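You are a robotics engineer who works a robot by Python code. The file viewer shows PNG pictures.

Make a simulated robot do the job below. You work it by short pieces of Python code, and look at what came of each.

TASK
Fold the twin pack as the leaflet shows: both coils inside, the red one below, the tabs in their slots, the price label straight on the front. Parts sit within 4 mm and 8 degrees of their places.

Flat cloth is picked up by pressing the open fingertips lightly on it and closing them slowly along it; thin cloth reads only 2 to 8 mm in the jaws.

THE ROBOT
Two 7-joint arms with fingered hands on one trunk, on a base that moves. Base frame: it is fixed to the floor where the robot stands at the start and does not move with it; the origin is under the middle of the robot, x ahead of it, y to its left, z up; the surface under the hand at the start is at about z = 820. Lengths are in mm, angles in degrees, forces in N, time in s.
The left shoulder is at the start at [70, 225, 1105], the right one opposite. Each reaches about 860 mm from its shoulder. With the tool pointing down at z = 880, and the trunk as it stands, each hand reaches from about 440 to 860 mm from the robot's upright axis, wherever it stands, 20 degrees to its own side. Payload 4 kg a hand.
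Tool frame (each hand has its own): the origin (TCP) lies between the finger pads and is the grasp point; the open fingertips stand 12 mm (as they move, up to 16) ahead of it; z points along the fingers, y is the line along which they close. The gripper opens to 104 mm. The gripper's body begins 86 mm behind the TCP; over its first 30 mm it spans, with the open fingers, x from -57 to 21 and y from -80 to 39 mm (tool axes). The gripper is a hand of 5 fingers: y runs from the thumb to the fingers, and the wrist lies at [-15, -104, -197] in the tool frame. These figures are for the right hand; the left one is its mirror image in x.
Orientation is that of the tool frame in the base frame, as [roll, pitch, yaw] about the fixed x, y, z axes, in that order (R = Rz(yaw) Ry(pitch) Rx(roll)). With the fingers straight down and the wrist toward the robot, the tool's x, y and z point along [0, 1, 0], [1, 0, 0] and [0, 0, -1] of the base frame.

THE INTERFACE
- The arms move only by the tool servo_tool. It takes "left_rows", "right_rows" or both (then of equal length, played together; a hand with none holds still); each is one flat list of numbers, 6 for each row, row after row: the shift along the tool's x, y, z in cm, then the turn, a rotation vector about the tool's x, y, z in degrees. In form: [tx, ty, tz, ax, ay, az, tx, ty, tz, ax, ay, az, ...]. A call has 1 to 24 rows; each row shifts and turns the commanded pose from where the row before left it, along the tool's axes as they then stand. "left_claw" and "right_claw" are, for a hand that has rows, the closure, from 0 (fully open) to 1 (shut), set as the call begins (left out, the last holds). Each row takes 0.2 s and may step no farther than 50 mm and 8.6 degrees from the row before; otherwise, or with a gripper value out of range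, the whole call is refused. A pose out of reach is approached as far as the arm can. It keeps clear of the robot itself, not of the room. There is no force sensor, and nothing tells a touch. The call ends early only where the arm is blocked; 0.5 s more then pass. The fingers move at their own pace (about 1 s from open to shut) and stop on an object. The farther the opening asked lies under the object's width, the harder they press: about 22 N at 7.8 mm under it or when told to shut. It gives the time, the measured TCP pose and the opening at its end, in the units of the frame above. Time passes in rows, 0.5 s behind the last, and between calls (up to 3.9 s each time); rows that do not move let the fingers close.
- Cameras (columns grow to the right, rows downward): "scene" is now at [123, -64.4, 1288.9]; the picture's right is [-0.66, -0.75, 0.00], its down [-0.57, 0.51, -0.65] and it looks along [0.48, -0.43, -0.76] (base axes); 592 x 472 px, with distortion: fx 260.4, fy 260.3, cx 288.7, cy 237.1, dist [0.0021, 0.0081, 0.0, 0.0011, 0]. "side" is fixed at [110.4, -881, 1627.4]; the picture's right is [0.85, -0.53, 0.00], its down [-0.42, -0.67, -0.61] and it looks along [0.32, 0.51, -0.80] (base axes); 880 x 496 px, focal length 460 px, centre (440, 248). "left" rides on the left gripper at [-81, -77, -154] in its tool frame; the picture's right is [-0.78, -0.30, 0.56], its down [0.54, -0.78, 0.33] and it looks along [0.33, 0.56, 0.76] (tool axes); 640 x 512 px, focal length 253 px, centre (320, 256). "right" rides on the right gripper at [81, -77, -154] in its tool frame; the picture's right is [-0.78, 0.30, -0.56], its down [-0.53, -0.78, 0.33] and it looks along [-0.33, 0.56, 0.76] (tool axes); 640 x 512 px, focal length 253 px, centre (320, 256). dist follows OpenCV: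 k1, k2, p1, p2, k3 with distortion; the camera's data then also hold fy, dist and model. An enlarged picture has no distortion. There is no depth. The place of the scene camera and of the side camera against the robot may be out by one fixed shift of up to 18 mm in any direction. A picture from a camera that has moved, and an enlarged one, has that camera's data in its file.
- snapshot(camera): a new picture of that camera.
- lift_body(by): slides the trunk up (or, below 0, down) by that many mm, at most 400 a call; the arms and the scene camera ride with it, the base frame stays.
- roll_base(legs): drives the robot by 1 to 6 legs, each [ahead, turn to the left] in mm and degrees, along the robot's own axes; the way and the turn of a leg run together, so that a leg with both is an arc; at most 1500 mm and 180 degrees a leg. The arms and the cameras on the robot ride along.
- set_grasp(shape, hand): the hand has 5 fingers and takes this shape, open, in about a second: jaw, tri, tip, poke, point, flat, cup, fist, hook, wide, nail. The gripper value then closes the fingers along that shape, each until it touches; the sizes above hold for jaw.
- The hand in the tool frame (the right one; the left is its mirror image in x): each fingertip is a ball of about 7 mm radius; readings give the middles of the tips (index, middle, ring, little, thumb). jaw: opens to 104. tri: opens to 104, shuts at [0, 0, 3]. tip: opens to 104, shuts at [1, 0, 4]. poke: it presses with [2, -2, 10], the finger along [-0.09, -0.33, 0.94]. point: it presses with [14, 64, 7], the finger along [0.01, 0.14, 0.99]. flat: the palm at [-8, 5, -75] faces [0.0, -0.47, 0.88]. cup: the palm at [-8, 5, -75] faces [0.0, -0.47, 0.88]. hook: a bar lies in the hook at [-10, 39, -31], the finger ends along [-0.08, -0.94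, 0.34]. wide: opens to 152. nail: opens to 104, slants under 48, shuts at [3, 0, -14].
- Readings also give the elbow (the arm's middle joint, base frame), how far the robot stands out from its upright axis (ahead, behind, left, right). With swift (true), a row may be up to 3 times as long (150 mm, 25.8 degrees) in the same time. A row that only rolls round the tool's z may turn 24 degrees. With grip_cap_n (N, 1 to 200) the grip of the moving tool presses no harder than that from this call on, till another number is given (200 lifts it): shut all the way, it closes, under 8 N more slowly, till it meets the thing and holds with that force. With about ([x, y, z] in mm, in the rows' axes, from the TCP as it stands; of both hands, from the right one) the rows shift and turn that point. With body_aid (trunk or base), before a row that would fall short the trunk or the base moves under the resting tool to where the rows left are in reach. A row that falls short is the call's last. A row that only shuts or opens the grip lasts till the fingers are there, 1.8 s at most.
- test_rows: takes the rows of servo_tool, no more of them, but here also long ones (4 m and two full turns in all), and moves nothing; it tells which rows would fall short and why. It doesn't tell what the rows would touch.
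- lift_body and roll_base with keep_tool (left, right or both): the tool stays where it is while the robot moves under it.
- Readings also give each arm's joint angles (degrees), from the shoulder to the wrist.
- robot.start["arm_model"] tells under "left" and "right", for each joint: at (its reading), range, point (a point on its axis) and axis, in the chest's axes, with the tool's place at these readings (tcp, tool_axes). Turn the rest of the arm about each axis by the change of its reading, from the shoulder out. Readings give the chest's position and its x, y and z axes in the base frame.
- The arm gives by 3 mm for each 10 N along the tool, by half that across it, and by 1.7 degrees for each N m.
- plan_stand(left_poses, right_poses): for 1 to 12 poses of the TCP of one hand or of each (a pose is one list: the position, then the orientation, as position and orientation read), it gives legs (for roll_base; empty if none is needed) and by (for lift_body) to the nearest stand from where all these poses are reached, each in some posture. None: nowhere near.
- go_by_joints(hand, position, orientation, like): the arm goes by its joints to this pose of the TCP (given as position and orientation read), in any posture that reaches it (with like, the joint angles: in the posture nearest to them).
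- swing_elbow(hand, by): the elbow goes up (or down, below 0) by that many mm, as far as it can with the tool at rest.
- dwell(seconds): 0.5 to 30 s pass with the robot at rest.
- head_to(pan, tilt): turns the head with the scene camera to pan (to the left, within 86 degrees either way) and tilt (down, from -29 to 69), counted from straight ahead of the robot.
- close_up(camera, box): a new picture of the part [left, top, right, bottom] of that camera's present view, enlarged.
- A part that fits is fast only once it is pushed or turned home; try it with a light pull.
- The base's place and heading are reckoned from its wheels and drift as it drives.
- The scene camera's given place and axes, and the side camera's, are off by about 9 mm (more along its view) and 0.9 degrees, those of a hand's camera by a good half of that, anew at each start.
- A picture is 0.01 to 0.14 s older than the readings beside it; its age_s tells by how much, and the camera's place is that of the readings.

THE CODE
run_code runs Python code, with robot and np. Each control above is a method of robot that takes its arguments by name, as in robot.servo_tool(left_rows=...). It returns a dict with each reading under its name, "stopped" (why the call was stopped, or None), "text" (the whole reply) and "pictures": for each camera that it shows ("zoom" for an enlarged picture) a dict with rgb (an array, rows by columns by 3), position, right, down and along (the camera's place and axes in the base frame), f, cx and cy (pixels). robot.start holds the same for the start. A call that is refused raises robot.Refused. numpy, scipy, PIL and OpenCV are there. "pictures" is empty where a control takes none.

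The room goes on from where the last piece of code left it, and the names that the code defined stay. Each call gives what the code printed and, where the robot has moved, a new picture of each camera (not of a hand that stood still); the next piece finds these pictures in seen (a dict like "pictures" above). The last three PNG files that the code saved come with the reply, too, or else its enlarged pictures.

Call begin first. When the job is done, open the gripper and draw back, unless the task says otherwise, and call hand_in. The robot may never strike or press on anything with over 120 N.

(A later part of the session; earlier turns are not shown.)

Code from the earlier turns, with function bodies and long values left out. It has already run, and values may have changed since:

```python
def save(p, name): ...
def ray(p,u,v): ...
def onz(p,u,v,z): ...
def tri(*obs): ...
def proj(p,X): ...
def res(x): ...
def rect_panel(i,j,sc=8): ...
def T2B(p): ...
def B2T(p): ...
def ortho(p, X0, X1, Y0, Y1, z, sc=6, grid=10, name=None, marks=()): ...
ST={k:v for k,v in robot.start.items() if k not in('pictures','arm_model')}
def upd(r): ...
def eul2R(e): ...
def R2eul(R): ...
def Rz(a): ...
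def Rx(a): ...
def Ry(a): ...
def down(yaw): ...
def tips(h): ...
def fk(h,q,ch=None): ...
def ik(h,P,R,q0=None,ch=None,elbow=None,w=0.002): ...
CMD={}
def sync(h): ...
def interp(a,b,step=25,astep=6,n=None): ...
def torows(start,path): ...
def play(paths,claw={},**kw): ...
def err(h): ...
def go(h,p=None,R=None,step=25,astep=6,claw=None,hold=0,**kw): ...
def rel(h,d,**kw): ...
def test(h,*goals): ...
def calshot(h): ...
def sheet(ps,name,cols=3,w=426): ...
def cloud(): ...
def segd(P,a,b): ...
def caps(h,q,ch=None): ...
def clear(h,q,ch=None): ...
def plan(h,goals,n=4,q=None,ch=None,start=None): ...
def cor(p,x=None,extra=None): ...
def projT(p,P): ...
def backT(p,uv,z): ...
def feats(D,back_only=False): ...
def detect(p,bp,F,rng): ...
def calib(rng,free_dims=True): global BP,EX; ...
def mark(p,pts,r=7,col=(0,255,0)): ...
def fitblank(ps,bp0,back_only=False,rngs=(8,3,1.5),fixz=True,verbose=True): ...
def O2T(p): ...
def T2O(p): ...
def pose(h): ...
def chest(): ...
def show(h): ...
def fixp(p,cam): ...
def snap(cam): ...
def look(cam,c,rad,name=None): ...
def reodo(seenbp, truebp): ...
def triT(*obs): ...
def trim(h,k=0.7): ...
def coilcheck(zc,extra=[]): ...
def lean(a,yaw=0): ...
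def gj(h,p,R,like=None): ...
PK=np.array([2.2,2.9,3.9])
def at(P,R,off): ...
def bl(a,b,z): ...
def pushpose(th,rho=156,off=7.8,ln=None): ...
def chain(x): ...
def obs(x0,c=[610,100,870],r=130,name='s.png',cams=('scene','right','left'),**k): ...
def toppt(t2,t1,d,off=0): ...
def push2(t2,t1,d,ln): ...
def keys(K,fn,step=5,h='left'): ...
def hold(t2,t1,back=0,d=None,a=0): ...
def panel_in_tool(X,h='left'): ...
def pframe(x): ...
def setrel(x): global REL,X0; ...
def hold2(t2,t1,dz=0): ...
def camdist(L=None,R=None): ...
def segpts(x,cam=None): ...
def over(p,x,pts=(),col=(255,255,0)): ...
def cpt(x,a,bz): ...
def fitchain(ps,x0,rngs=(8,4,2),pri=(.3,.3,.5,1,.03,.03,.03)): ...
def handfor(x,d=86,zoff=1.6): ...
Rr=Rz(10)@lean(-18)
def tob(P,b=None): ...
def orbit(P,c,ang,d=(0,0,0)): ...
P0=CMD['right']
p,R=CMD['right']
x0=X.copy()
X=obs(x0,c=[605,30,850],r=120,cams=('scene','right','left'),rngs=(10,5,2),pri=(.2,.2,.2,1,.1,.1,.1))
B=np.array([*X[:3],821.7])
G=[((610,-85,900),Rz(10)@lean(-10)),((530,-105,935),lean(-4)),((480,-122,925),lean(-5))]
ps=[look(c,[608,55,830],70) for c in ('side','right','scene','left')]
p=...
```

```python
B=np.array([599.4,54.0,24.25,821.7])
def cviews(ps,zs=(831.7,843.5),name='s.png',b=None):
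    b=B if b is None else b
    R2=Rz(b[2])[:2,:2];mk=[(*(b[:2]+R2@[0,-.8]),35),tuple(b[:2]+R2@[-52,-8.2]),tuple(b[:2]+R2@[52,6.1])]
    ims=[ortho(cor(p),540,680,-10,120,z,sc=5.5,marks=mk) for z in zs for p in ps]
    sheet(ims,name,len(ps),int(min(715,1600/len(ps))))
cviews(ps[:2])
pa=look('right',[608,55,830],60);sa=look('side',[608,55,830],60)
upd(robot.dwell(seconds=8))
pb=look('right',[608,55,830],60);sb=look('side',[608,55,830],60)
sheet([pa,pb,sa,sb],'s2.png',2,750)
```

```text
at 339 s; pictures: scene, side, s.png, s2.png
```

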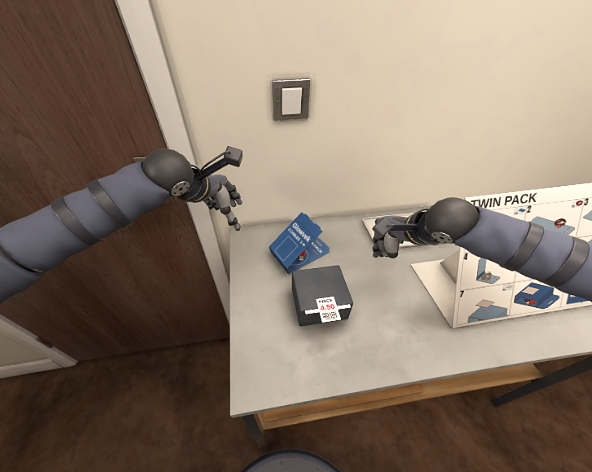

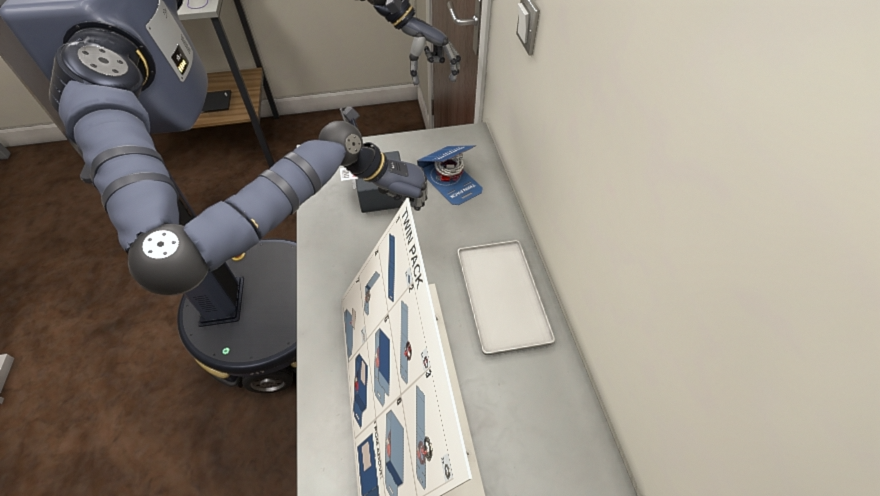

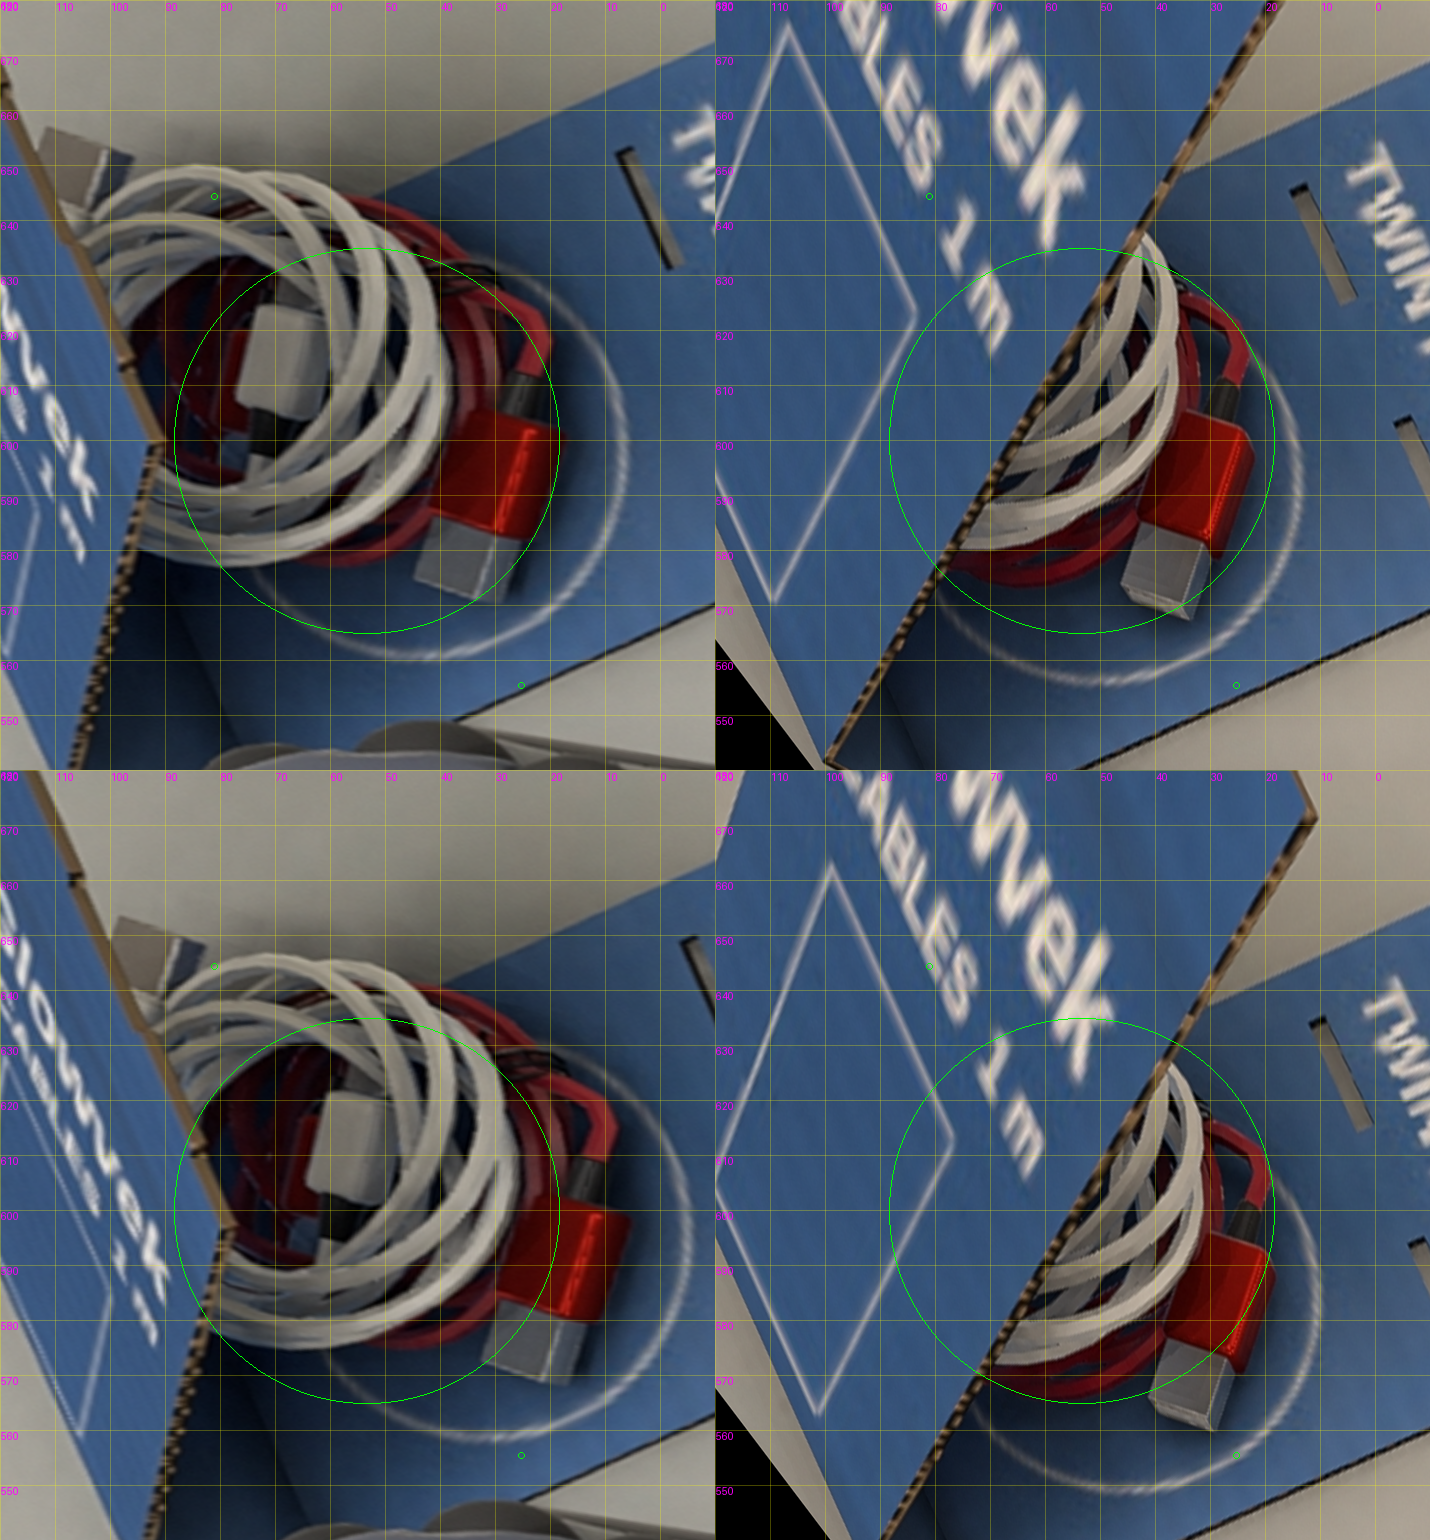

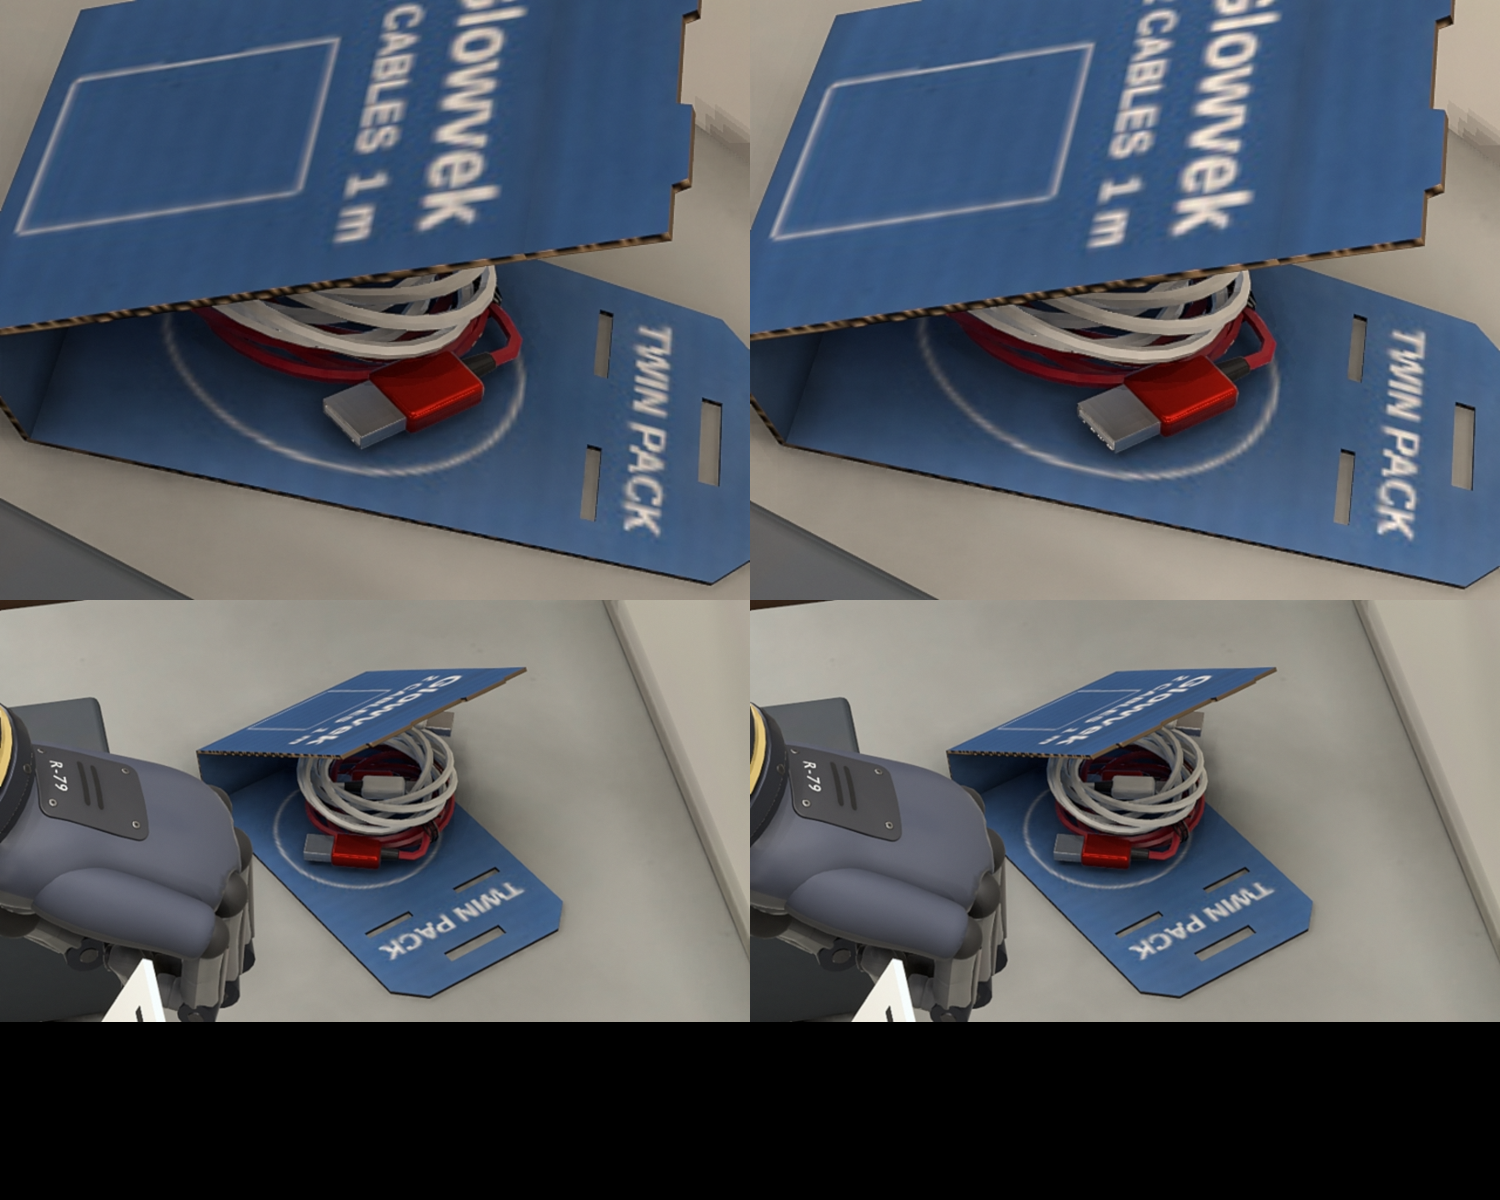

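```python
upd(robot.set_grasp(shape='tip',hand='right'))
print(np.round(ST['right_fingertips'],1).tolist(), ST['right_opening'] if 'right_opening' in ST else [k for k in ST if 'right' in k])
C=chain(X)
for yaw in (0,5,10):
  for ln in (-44,-47,-50):
    R=Rz(yaw)@lean(ln);p,_=at((612.3,65,829.5),R,np.array([1,0,3.]))
    cs=[(R.T@(cpt(X,a,C[4])-p)).round(0).tolist() for a in(-47,0,47)]
    tp=(p+np.array(ST['right_fingertips'])@R.T)[:,2].round(0)
    q,e,pts=ik('right',p,R,ST['right_joint angles'],None)
    print(yaw,ln,cs,tp,np.round(q),round(e,1),clear('right',q))
pr=snap('right');pl=look('left',pose('right')[0]+[0,0,50],110);psn=look('scene',pose('right')[0]+[-30,0,60],130);pd=look('side',pose('right')[0]+[-30,0,60],130)
sheet([pr,pl,psn,pd],'s.png',2,700)
```

```text
[[0.0, 54.1, 4.3], [-9.1, -4.0, -47.3], [-25.2, -6.5, -54.8], [-36.1, -7.4, -62.1], [1.0, -57.9, 2.7]] ['right_position', 'right_orientation', 'right_gripper_width', 'right_shape', 'right_fingertips', 'right_joint angles', 'right_elbow', "right joints allow a turn about the tool's z of"]
0 -44 [[13.0, -35.0, -122.0], [26.0, 8.0, -109.0], [40.0, 51.0, -96.0]] [828. 859. 853. 851. 830.] [ 44.  30. -54.  70.  75. -32.  29.] 0.0 {'leaflet': (70, 'fore'), 'disp': (15, 'wrist'), 'table': (24, 'palm'), 'wall': (113, 'palm'), 'stand': (143, 'fore')}
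0 -47 [[19.0, -35.0, -121.0], [32.0, 8.0, -107.0], [45.0, 51.0, -93.0]] [828. 856. 850. 847. 830.] [ 42.  29. -50.  69.  79. -32.  24.] 0.0 {'leaflet': (69, 'fore'), 'disp': (12, 'wrist'), 'table': (20, 'palm'), 'wall': (113, 'palm'), 'stand': (137, 'fore')}
0 -50 [[26.0, -35.0, -120.0], [38.0, 8.0, -106.0], [50.0, 51.0, -91.0]] [828. 854. 847. 843. 830.] [ 40.  28. -46.  67.  83. -33.  18.] 0.0 {'leaflet': (68, 'fore'), 'disp': (11, 'wrist'), 'table': (16, 'palm'), 'wall': (113, 'palm'), 'stand': (131, 'fore')}
5 -44 [[15.0, -42.0, -120.0], [26.0, 3.0, -109.0], [37.0, 47.0, -99.0]] [828. 859. 853. 851. 830.] [ 43.  27. -48.  66.  81. -38.  16.] 0.0 {'leaflet': (69, 'fore'), 'disp': (25, 'wrist'), 'table': (25, 'palm'), 'wall': (106, 'palm'), 'stand': (142, 'fore')}
5 -47 [[21.0, -42.0, -119.0], [32.0, 3.0, -108.0], [43.0, 47.0, -97.0]] [828. 856. 850. 847. 830.] [ 42.  26. -45.  64.  84. -39.  11.] 0.0 {'leaflet': (69, 'fore'), 'disp': (23, 'wrist'), 'table': (21, 'palm'), 'wall': (106, 'palm'), 'stand': (137, 'fore')}
5 -50 [[28.0, -42.0, -118.0], [38.0, 3.0, -106.0], [48.0, 47.0, -94.0]] [828. 854. 847. 843. 830.] [ 40.  25. -41.  62.  87. -40.   7.] 0.0 {'leaflet': (69, 'fore'), 'disp': (23, 'wrist'), 'table': (16, 'palm'), 'wall': (106, 'palm'), 'stand': (132, 'fore')}
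10 -44 [[18.0, -48.0, -117.0], [26.0, -2.0, -109.0], [34.0, 43.0, -101.0]] [828. 859. 853. 851. 830.] [ 44.  25. -44.  60.  85. -44.   5.] 0.0 {'leaflet': (70, 'fore'), 'disp': (35, 'wrist'), 'table': (25, 'palm'), 'wall': (100, 'palm'), 'stand': (145, 'fore')}
10 -47 [[24.0, -48.0, -116.0], [32.0, -2.0, -108.0], [40.0, 43.0, -99.0]] [828. 856. 850. 847. 830.] [ 43.  23. -41.  58.  88. -45.   1.] 0.0 {'leaflet': (70, 'fore'), 'disp': (35, 'wrist'), 'table': (20, 'palm'), 'wall': (99, 'palm'), 'stand': (141, 'fore')}
10 -50 [[30.0, -48.0, -115.0], [38.0, -2.0, -106.0], [45.0, 43.0, -97.0]] [828. 854. 847. 843. 830.] [ 42.  22. -37.  56.  90. -47.  -2.] 0.0 {'leaflet': (70, 'fore'), 'disp': (35, 'wrist'), 'table': (16, 'palm'), 'wall': (99, 'palm'), 'stand': (138, 'fore')}
at 343 s; pictures: scene, right, side, s.png
```

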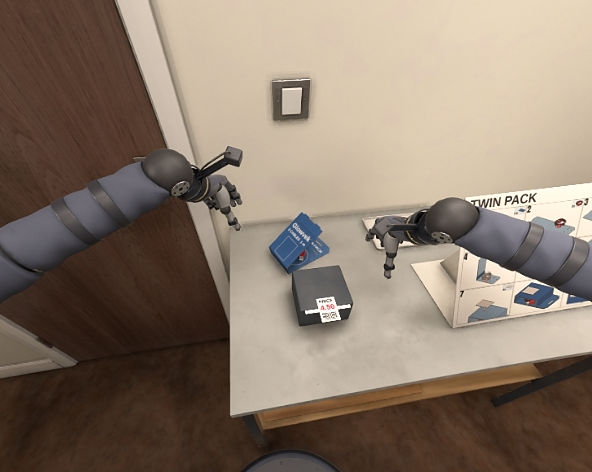

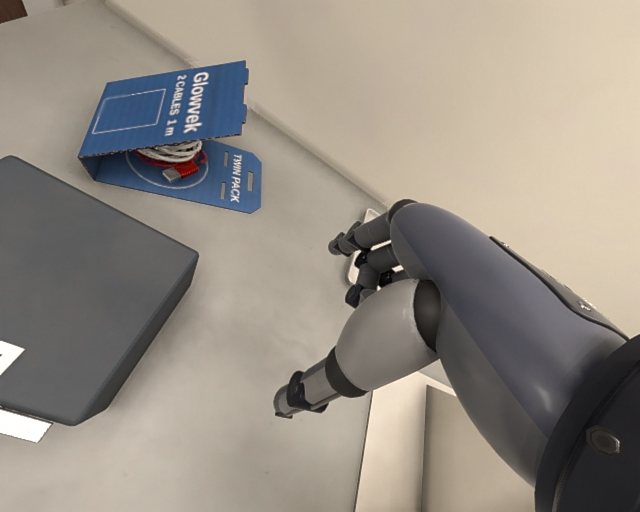

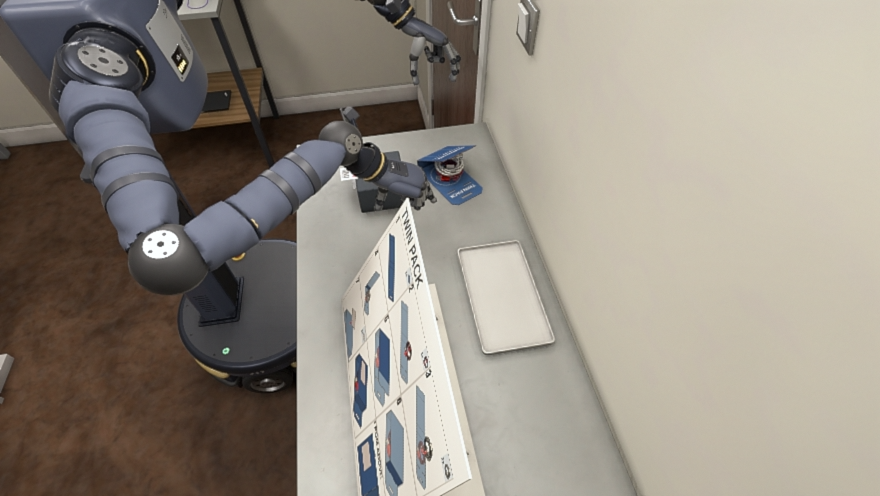

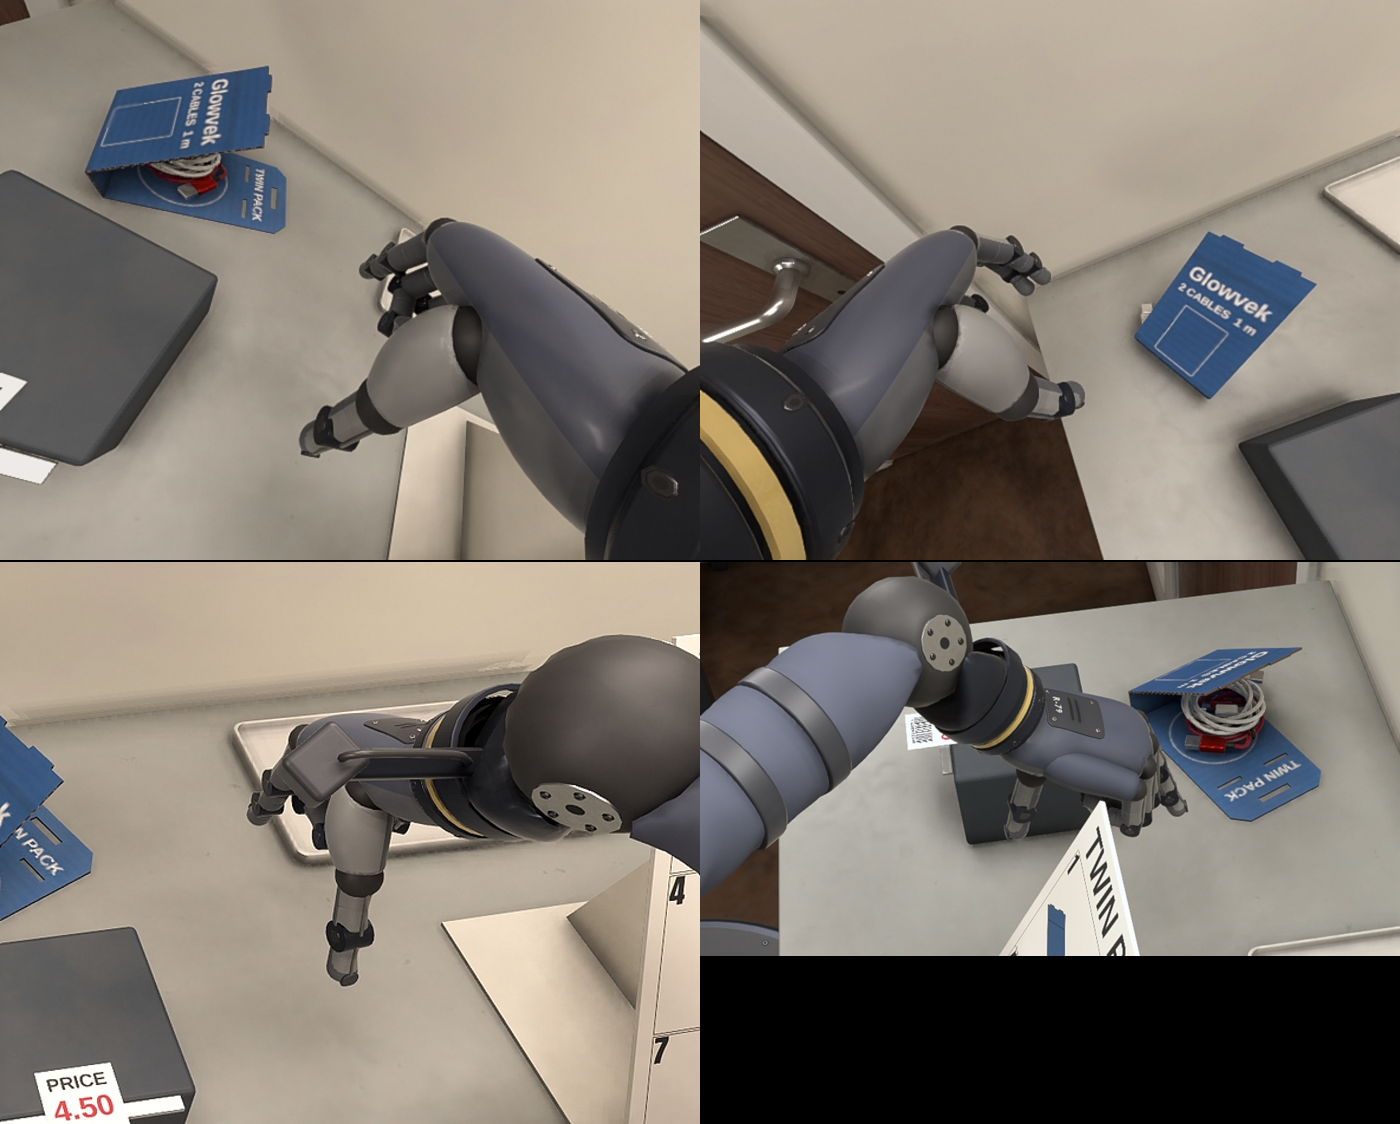

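```python
TP=np.array([.5,-1,3.5])
Rg=Rz(6)@lean(-47)
def gp(x,y,z,R=None): return at((x,y,z),Rg if R is None else R,TP)
G=[((560,-100,925),lean(-10)),((620,-75,900),Rz(8)@lean(-25)),gp(628,-35,862)]
plan('right',G)
print(test('right',*G))
```

```text
[ 57.  54. -61.  97.  55. -59.  44.] e 0.0 elb [ 195. -318. 1104.] {'leaflet': (57, 'fore'), 'disp': (116, 'palm'), 'table': (151, 'palm'), 'wall': (165, 'palm'), 'stand': (188, 'palm')}
[ 56.  43. -56.  71.  80. -50.  15.] e 0.0 elb [ 232. -274. 1077.] {'leaflet': (6, 'fore'), 'disp': (126, 'palm'), 'table': (115, 'palm'), 'wall': (98, 'palm'), 'stand': (184, 'wrist')}
[ 48.  33. -44.  56. 101. -47.  -3.] e 0.0 elb [ 235. -232. 1030.] {'leaflet': (-2, 'fore'), 'disp': (105, 'wrist'), 'table': (53, 'palm'), 'wall': (88, 'palm'), 'stand': (126, 'fore')}
every row is in reach
right fingertips at the last pose, as now bent (base frame): [[626.0, -278.0, 863.0], [558.0, -303.0, 891.0], [551.0, -319.0, 884.0], [547.0, -330.0, 880.0], [515.0, -248.0, 864.0]]
at 345 s; pictures: scene, side
```

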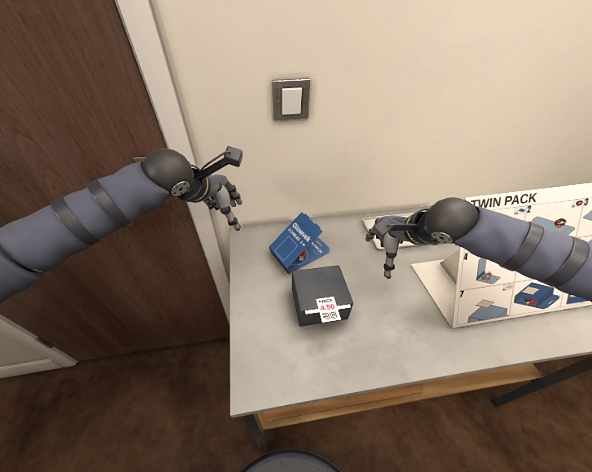

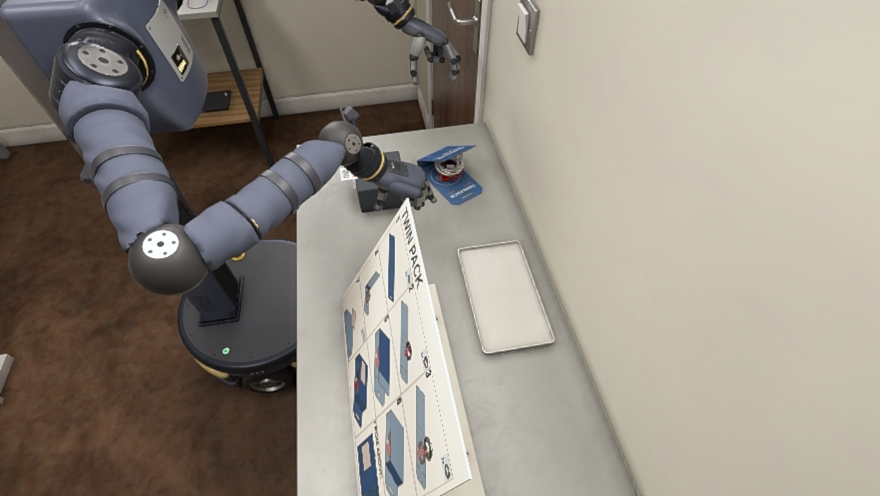

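```python
def cardpts(x):
    C=chain(x);P=[]
    for k in (2,3):
        for t in np.linspace(0,1,8): P+=[cpt(x,a,C[k]+t*(C[k+1]-C[k])) for a in np.linspace(-47,47,9)]
    P+=[cpt(x,a,C[5]) for a in(-35,-24,-13,13,24,35)]
    return np.array(P)
def flapclear(g,x=None,h='right'):
    P=(cardpts(X if x is None else x)-g[0])@g[1]
    if h=='left': P=P*[-1,1,1]
    def bd(lo,hi):
        d=np.maximum(np.array(lo)-P,P-np.array(hi));return np.where((d>0).any(1),np.linalg.norm(np.maximum(d,0),axis=1),d.max(1)).min()
    return round(min(bd([-58,-68,-129],[24,65,-40]),bd([-12,-68,-40],[14,65,10])),1),round(np.linalg.norm(P-[81,-77,-154],axis=1).min()-25)
def pathclear(G,h='right'):
    a=CMD[h]
    for g in G:
        g=(np.array(g[0],float),g[1]);print(np.min([flapclear(w) for w in interp(a,g,n=6)],0),end=' ');a=g
    print()
G=[((560,-85,905),Rz(5)@lean(-8)),((615,-40,870),Rz(8)@lean(-24)),gp(620,5,848),gp(616,35,845),gp(612.3,65,829.5)]
plan('right',G);pathclear(G)
```

```text
[ 56.  52. -63.  96.  54. -57.  40.] e 0.0 elb [ 202. -309. 1097.] {'leaflet': (60, 'fore'), 'disp': (102, 'palm'), 'table': (132, 'palm'), 'wall': (163, 'palm'), 'stand': (186, 'palm')}
[ 54.  40. -59.  73.  74. -46.  20.] e 0.0 elb [ 236. -261. 1065.] {'leaflet': (29, 'fore'), 'disp': (94, 'wrist'), 'table': (86, 'palm'), 'wall': (104, 'palm'), 'stand': (182, 'wrist')}
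[ 46.  32. -47.  60.  97. -43.   2.] e 0.0 elb [ 233. -224. 1019.] {'leaflet': (24, 'fore'), 'disp': (68, 'wrist'), 'table': (39, 'palm'), 'wall': (96, 'palm'), 'stand': (132, 'fore')}
[ 45.  31. -49.  63.  94. -40.   7.] e 0.0 elb [ 234. -217. 1015.] {'leaflet': (31, 'fore'), 'disp': (47, 'wrist'), 'table': (36, 'palm'), 'wall': (97, 'palm'), 'stand': (136, 'fore')}
[ 45.  28. -51.  63.  91. -37.   9.] e 0.0 elb [ 237. -203. 1007.] {'leaflet': (50, 'fore'), 'disp': (27, 'wrist'), 'table': (21, 'palm'), 'wall': (101, 'palm'), 'stand': (141, 'fore')}
[ 55.3 149. ] [ 28.1 101. ] [23.3 78. ] [ 6.6 66. ] [-2.6 52. ]
at 345 s; pictures: none, as the robot has not moved
```

```python
go('right',*G[0],step=18,astep=4)
go('right',*G[1],step=15,astep=4,claw=0.0)
print(clear('right',ST['right_joint angles']))
go('right',*gp(620,10,846),step=10,astep=3)
show('right');print(clear('right',ST['right_joint angles']),tips('right').round(1))
ps=[look(c,[610,0,850],100) for c in ('side','right','scene','left')]
sheet(ps,'s.png',2,800)
```

```text
{'leaflet': (29, 'fore'), 'disp': (96, 'wrist'), 'table': (87, 'palm'), 'wall': (103, 'palm'), 'stand': (183, 'wrist')}
right p [622.5   5.8 848.3] y [0.994, 0.106, 0.0] z [-0.077, 0.725, -0.685] w 94.8 elb [ 235.7 -224.1 1014.4] q [ 46.2  32.4 -47.9  61.2  96.8 -42.1   3.7]
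{'leaflet': (27, 'fore'), 'disp': (65, 'wrist'), 'table': (39, 'palm'), 'wall': (96, 'palm'), 'stand': (134, 'fore')} [[677.   14.1 846.7]
 [622.9 -35.1 874. ]
 [622.1 -51.8 867.4]
 [622.6 -64.6 864.5]
 [562.1  -0.2 847.6]]
at 353 s; pictures: scene, right, side, s.png
```

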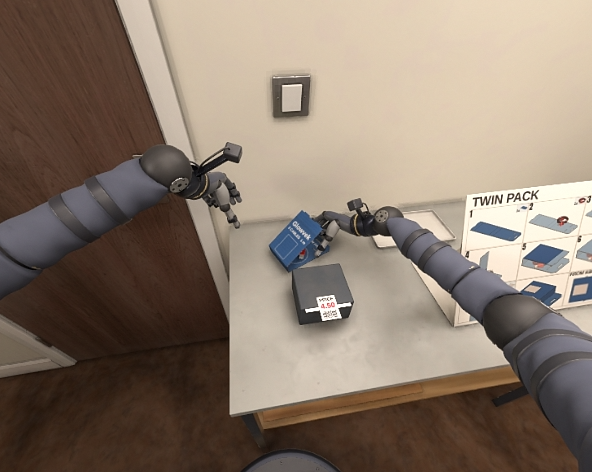

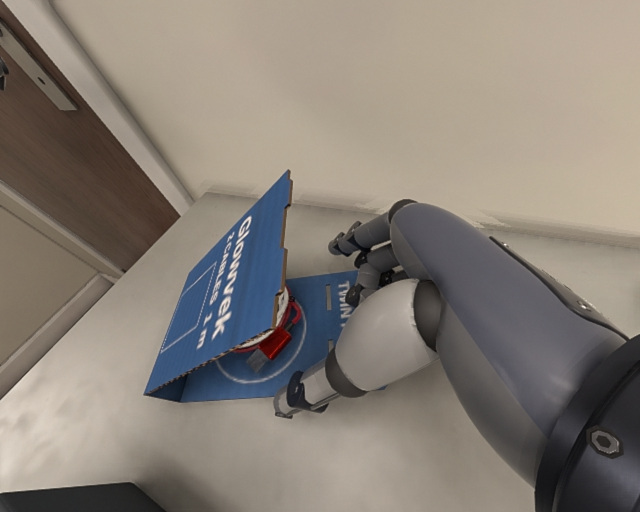

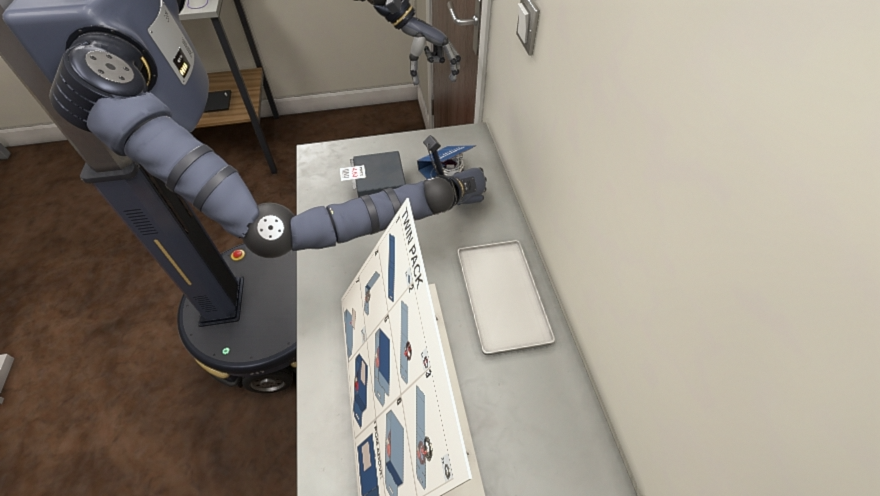

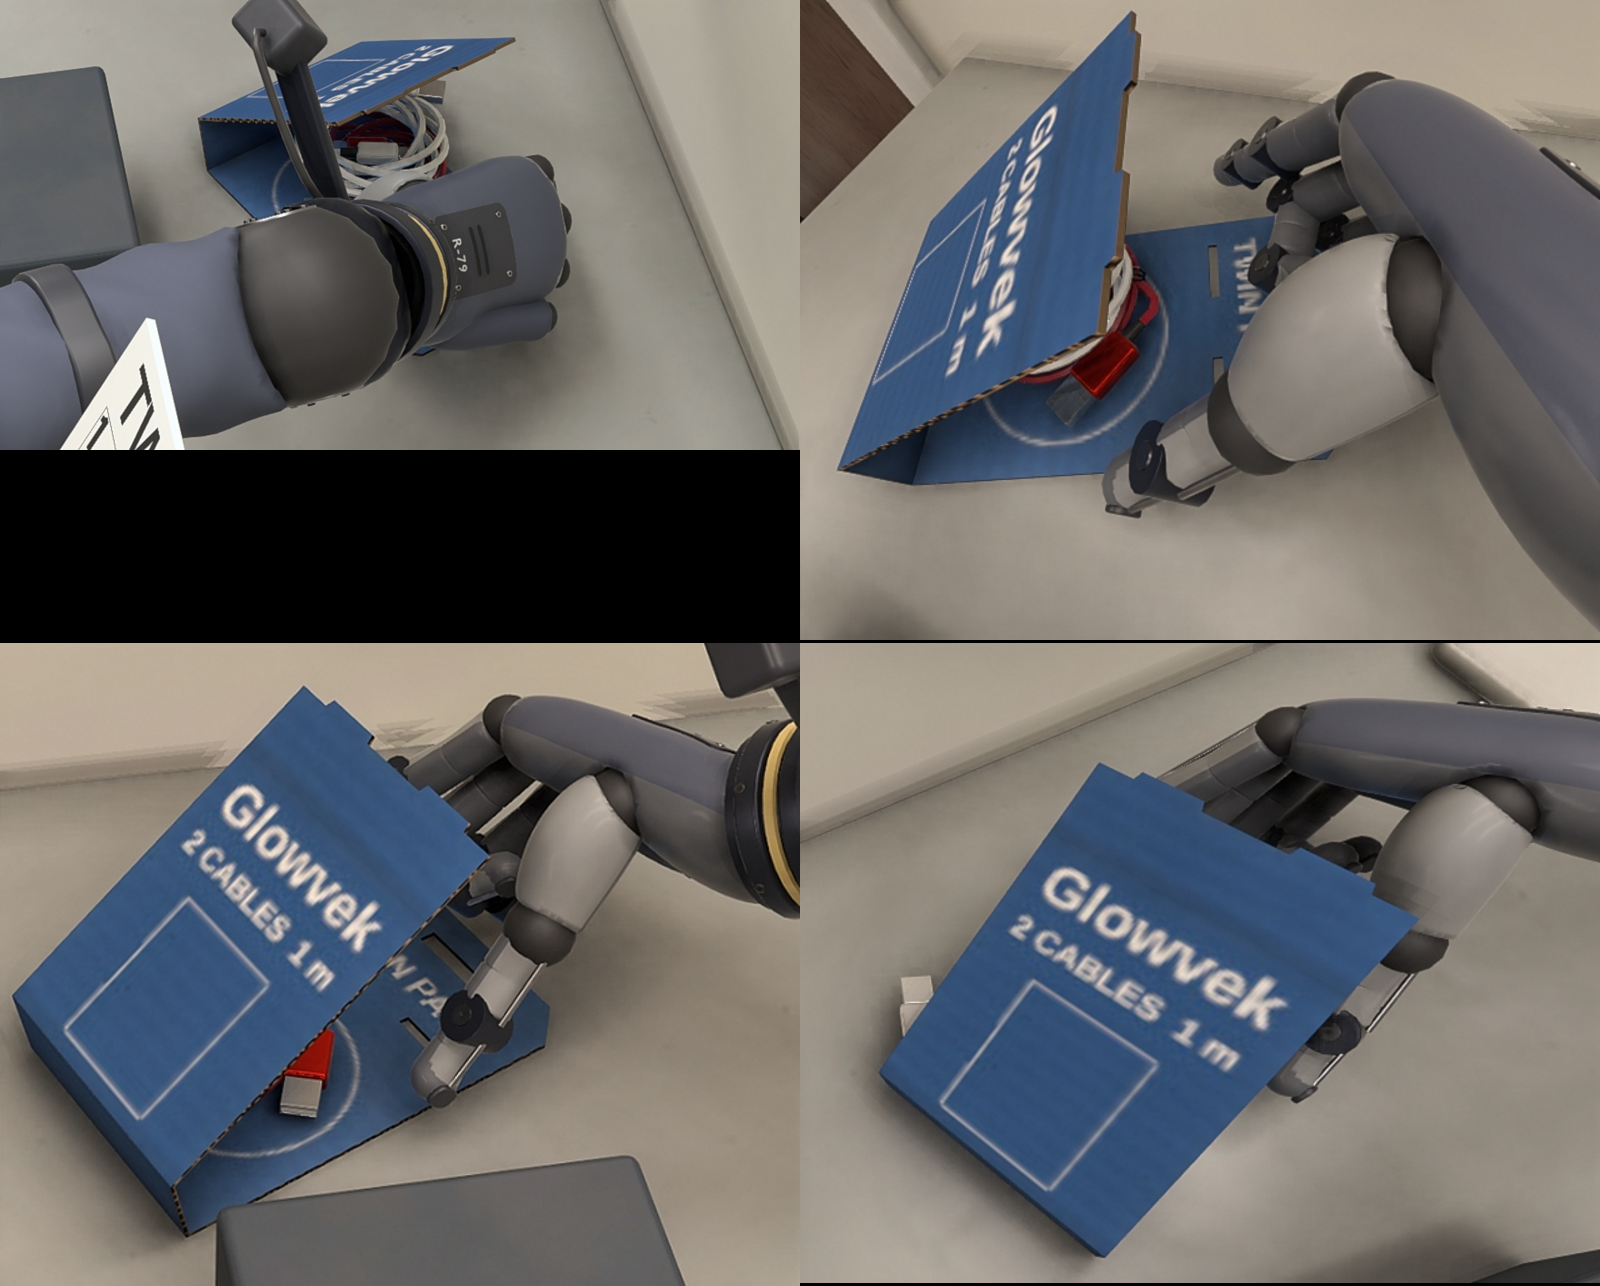

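```python
def sh(p,u,v,w=800): 
    k=p['rgb'].shape[1]/w;return (p,u*k,v*k)
pT,RT_=pose('right')
def intool(P): return (RT_.T@(P-pT)).round(1)
for nm,o in dict(disc=[sh(ps[1],348,452),sh(ps[2],457,374),sh(ps[3],532,390)],nail=[sh(ps[1],322,510),sh(ps[2],440,452),sh(ps[3],502,449)],mcp=[sh(ps[2],497,75),sh(ps[3],478,88)]).items():
    P,e=triT(*o);print(nm,P.round(1),e,intool(P))
print(np.round(ST['right_fingertips'],1).tolist())
pp=[look(c,tips('right')[4]+[0,-15,10],35) for c in('right','scene','left')]
sheet([mark(p,tips('right')[[4]]) for p in pp],'s.png',3,530)
```

```text
disc [567.2  -7.7 869.9] [0.3 0.8 0.7] [ 10.6 -56.4 -20.3]
nail [555.2   0.  848. ] [1.1 0.4 1.3] [  0.8 -67.6   1.3]
mcp [655.9 -38.9 912.5] [0.7 0.7] [ 13.9  28.4 -78.9]
[[0.5, 55.0, 2.9], [-9.1, -4.0, -47.3], [-25.2, -6.5, -54.8], [-36.1, -7.4, -62.1], [-0.2, -60.7, 0.8]]
at 355 s; pictures: s.png
```

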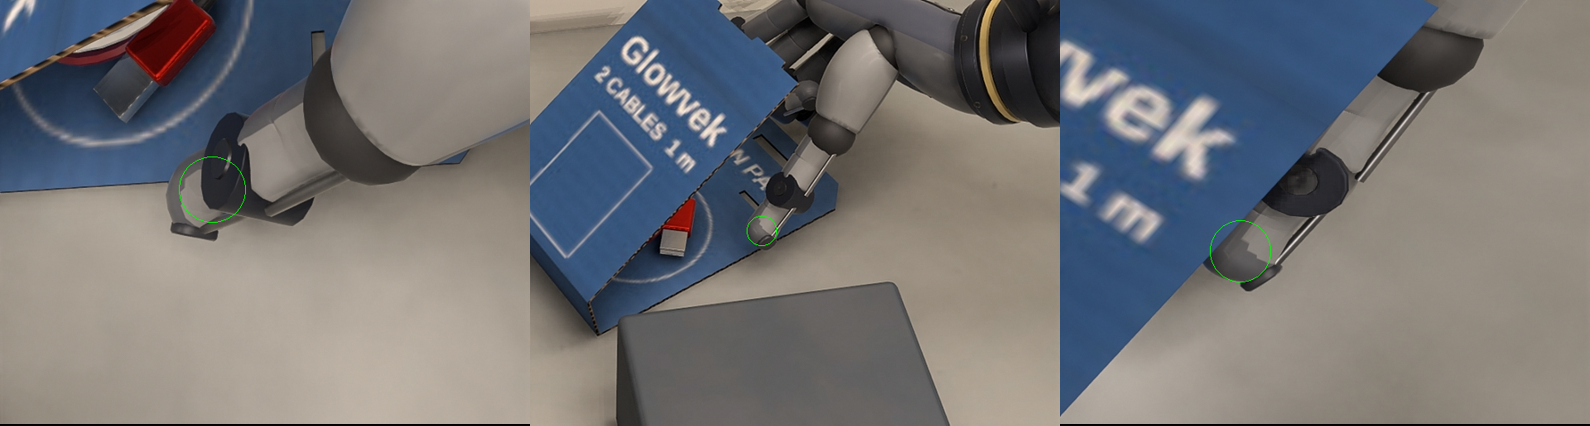

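```python
for c in (0.15,0.3,0.36,0.08):
    go('right',claw=c,hold=3)
    print(c,ST['right_gripper_width'],np.round(ST['right_fingertips'],1)[[0,4]].tolist())
```

```text
0.15 90.5 [[-0.3, 47.2, 5.8], [0.2, -51.8, 3.3]]
0.3 71.0 [[-0.2, 42.6, 4.4], [0.1, -43.7, 3.3]]
0.36 65.5 [[0.3, 39.4, 3.6], [-1.1, -40.6, 3.5]]
0.08 95.3 [[-0.4, 50.9, 4.6], [0.0, -55.3, 3.5]]
at 363 s; pictures: scene, side
```

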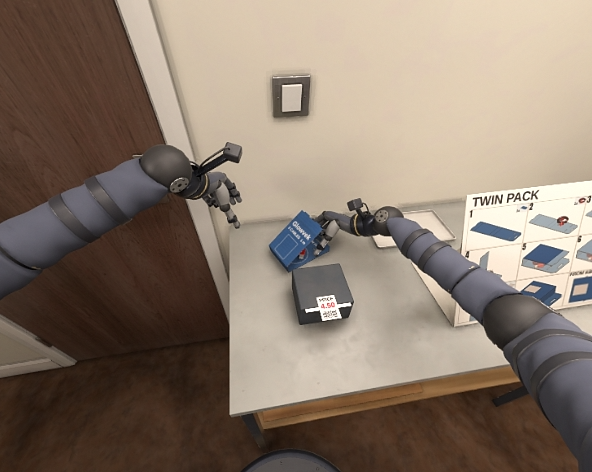

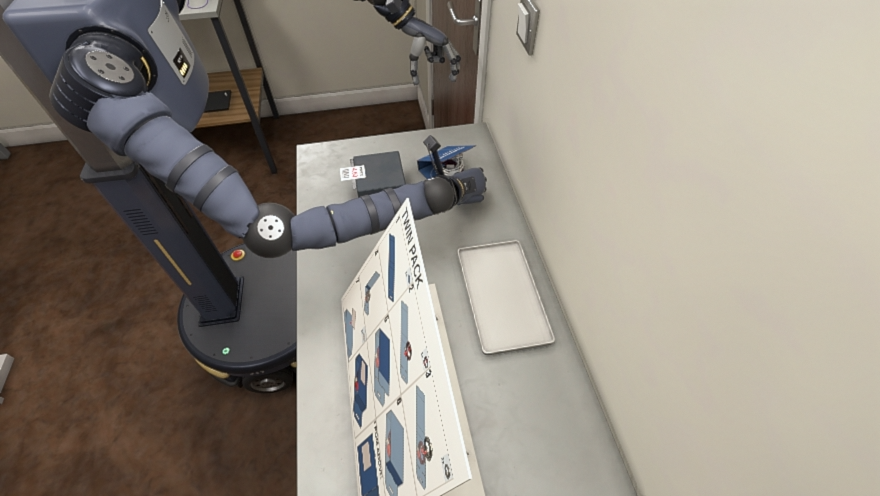

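```python
pT,RT_=pose('right')
c=pT+RT_@[-10,15,-35]
pp=[look(k,c,40) for k in('right','scene','left')]
cand=[pT+RT_@np.array(v) for v in([-10,13,-28],[-10,36,-34],[-9.1,-4,-47.3])]
sheet([mark(p,cand,r=8) for p in pp[:2]],'s.png',2,800)
```

```text
at 363 s; pictures: s.png
```

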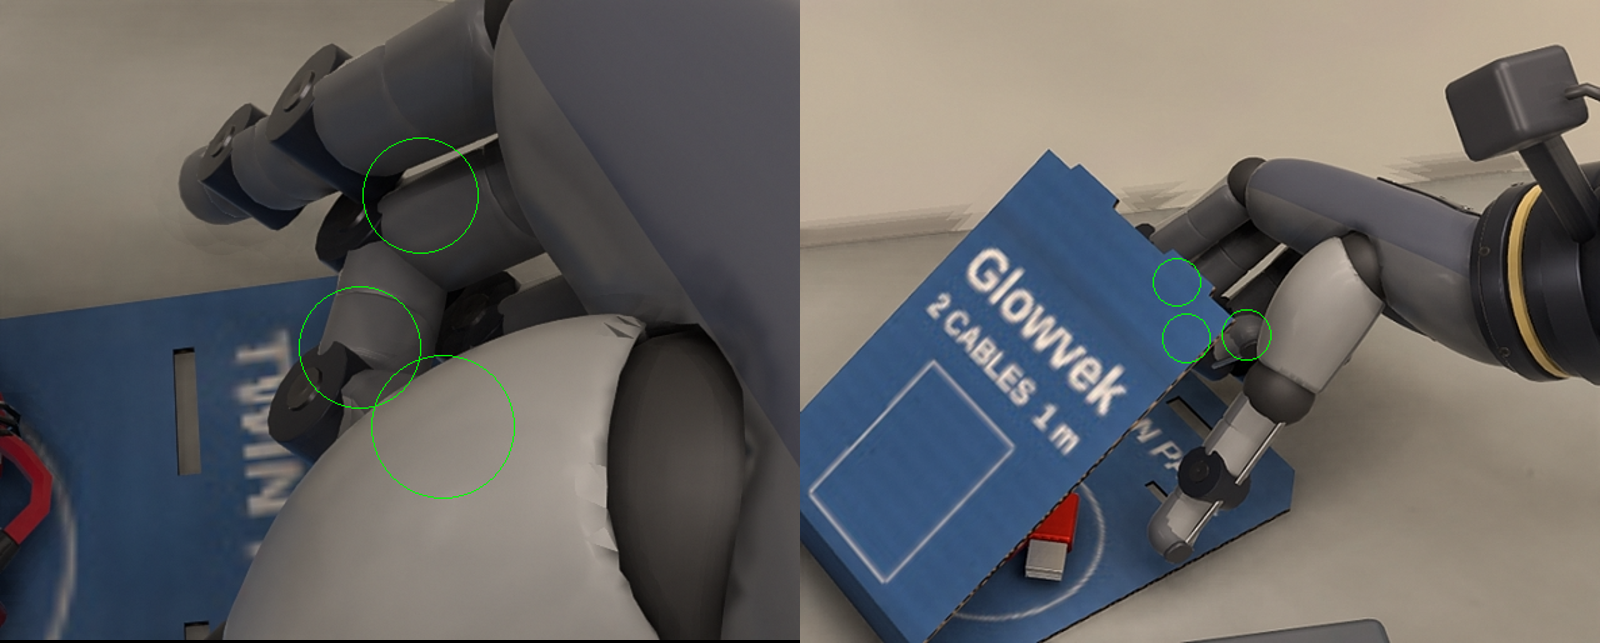

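```python
TP=np.array([0,-.6,3.7])
def pinch(c,psi,ln,s,z):
    R=Rz(psi)@lean(ln);return at(np.r_[np.array(c[:2])+Rz(psi)[:2,:2]@[0,-s],z],R,TP)
c0=np.array([612.3,65.]);c1=np.array([599.7,53.3]);cc=np.array([603,57.])
for dl in (0,6,12):
  for ln in (-42,-46):
    R2=Rz(dl)[:2,:2];x=X.copy();x[:2]=cc+R2@(X[:2]-cc);x[2]+=dl
    out=[]
    for c,psi in((c0,-3),(c1,-7.5)):
        g=pinch(cc+R2@(c-cc),psi+dl,ln,11,830.5)
        q,e,pts=ik('right',g[0],g[1],ST['right_joint angles'],None);cl=clear('right',q)
        out.append((flapclear(g,x)[0],cl['disp'][0],cl['leaflet'][0],cl['table'][0]))
    d=g[1]@(np.array([-10,5,-29])-TP)
    print(dl,ln,out,'dip',d.round(1))
```

```text
0 -42 [(np.float64(-10.6), 15, 73, 29), (np.float64(-2.4), 0, 79, 29)] dip [  1.7 -29.8  17.6]
0 -46 [(np.float64(-2.4), 11, 66, 24), (np.float64(5.3), -3, 72, 23)] dip [  1.6 -30.9  15.5]
6 -42 [(np.float64(-10.6), 25, 63, 29), (np.float64(-2.4), 11, 63, 30)] dip [  4.8 -29.4  17.6]
6 -46 [(np.float64(-2.4), 24, 58, 24), (np.float64(5.3), 10, 56, 24)] dip [  4.8 -30.6  15.5]
12 -42 [(np.float64(-10.6), 37, 59, 29), (np.float64(-2.4), 24, 53, 29)] dip [  7.9 -28.8  17.6]
12 -46 [(np.float64(-2.4), 37, 56, 24), (np.float64(5.3), 24, 48, 23)] dip [  8.  -29.9  15.5]
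at 363 s; pictures: none, as the robot has not moved
```

```python
Rr=Rz(16)@lean(-18)
G=[gp(625,-5,850),at(bl(9,-95,852),Rr,PK)]
plan('right',G);pathclear(G)
P1=at(bl(9,-87.5,826.6),Rr,PK)
plan('right',[P1,(orbit(P1,cc,14)[0],Rz(5)@Rr)],start=G[-1])
for g in G: go('right',*g,step=10,astep=4)
upd(robot.set_grasp(shape='poke',hand='right'))
go('right',*at(bl(9,-87.5,838),Rr,PK),step=6,hold=2)
print(tob(tips('right')[0]).round(1),err('right')[0].round(1),clear('right',ST['right_joint angles']))
X=obs(X,c=[605,30,850],r=120,cams=('scene','right','left'),rngs=(6,3,2),pri=(.2,.2,.2,1,.1,.1,.1))
```

```text
[ 47.  33. -47.  59.  99. -44.   1.] e 0.0 elb [ 235. -227. 1019.] {'leaflet': (19, 'fore'), 'disp': (67, 'wrist'), 'table': (38, 'palm'), 'wall': (91, 'palm'), 'stand': (129, 'fore')}
[ 59.  32. -60.  60.  77. -49.   4.] e 0.0 elb [ 269. -225. 1063.] {'leaflet': (22, 'fore'), 'disp': (86, 'wrist'), 'table': (52, 'palm'), 'wall': (68, 'palm'), 'stand': (148, 'fore')}
[24.3 76. ] [30.1 76. ] 
[ 56.  31. -60.  59.  76. -47.   3.] e 0.0 elb [ 267. -217. 1052.] {'leaflet': (41, 'fore'), 'disp': (88, 'wrist'), 'table': (50, 'palm'), 'wall': (69, 'palm'), 'stand': (178, 'fore')}
[ 59.  24. -58.  47.  82. -49. -10.] e 0.0 elb [ 289. -184. 1058.] {'leaflet': (47, 'fore'), 'disp': (92, 'wrist'), 'table': (50, 'palm'), 'wall': (49, 'palm'), 'stand': (180, 'fore')}
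[  8.3 -88.7 841. ] [ 1.6 -0.5  2. ] {'leaflet': (43, 'fore'), 'disp': (94, 'wrist'), 'table': (62, 'palm'), 'wall': (72, 'palm'), 'stand': (185, 'fore')}
chain [598.4, 54.3, 24.1, 0.0, 78.9, 66.2, -0.8, 0.0] n [111, 87, 87] rms 0.51 cam [0.4, -0.9, -0.2, -0.8, 1.4, -1.1, 0.5, -0.6, 0.7]
at 369 s; pictures: scene, right, side, s.png
```

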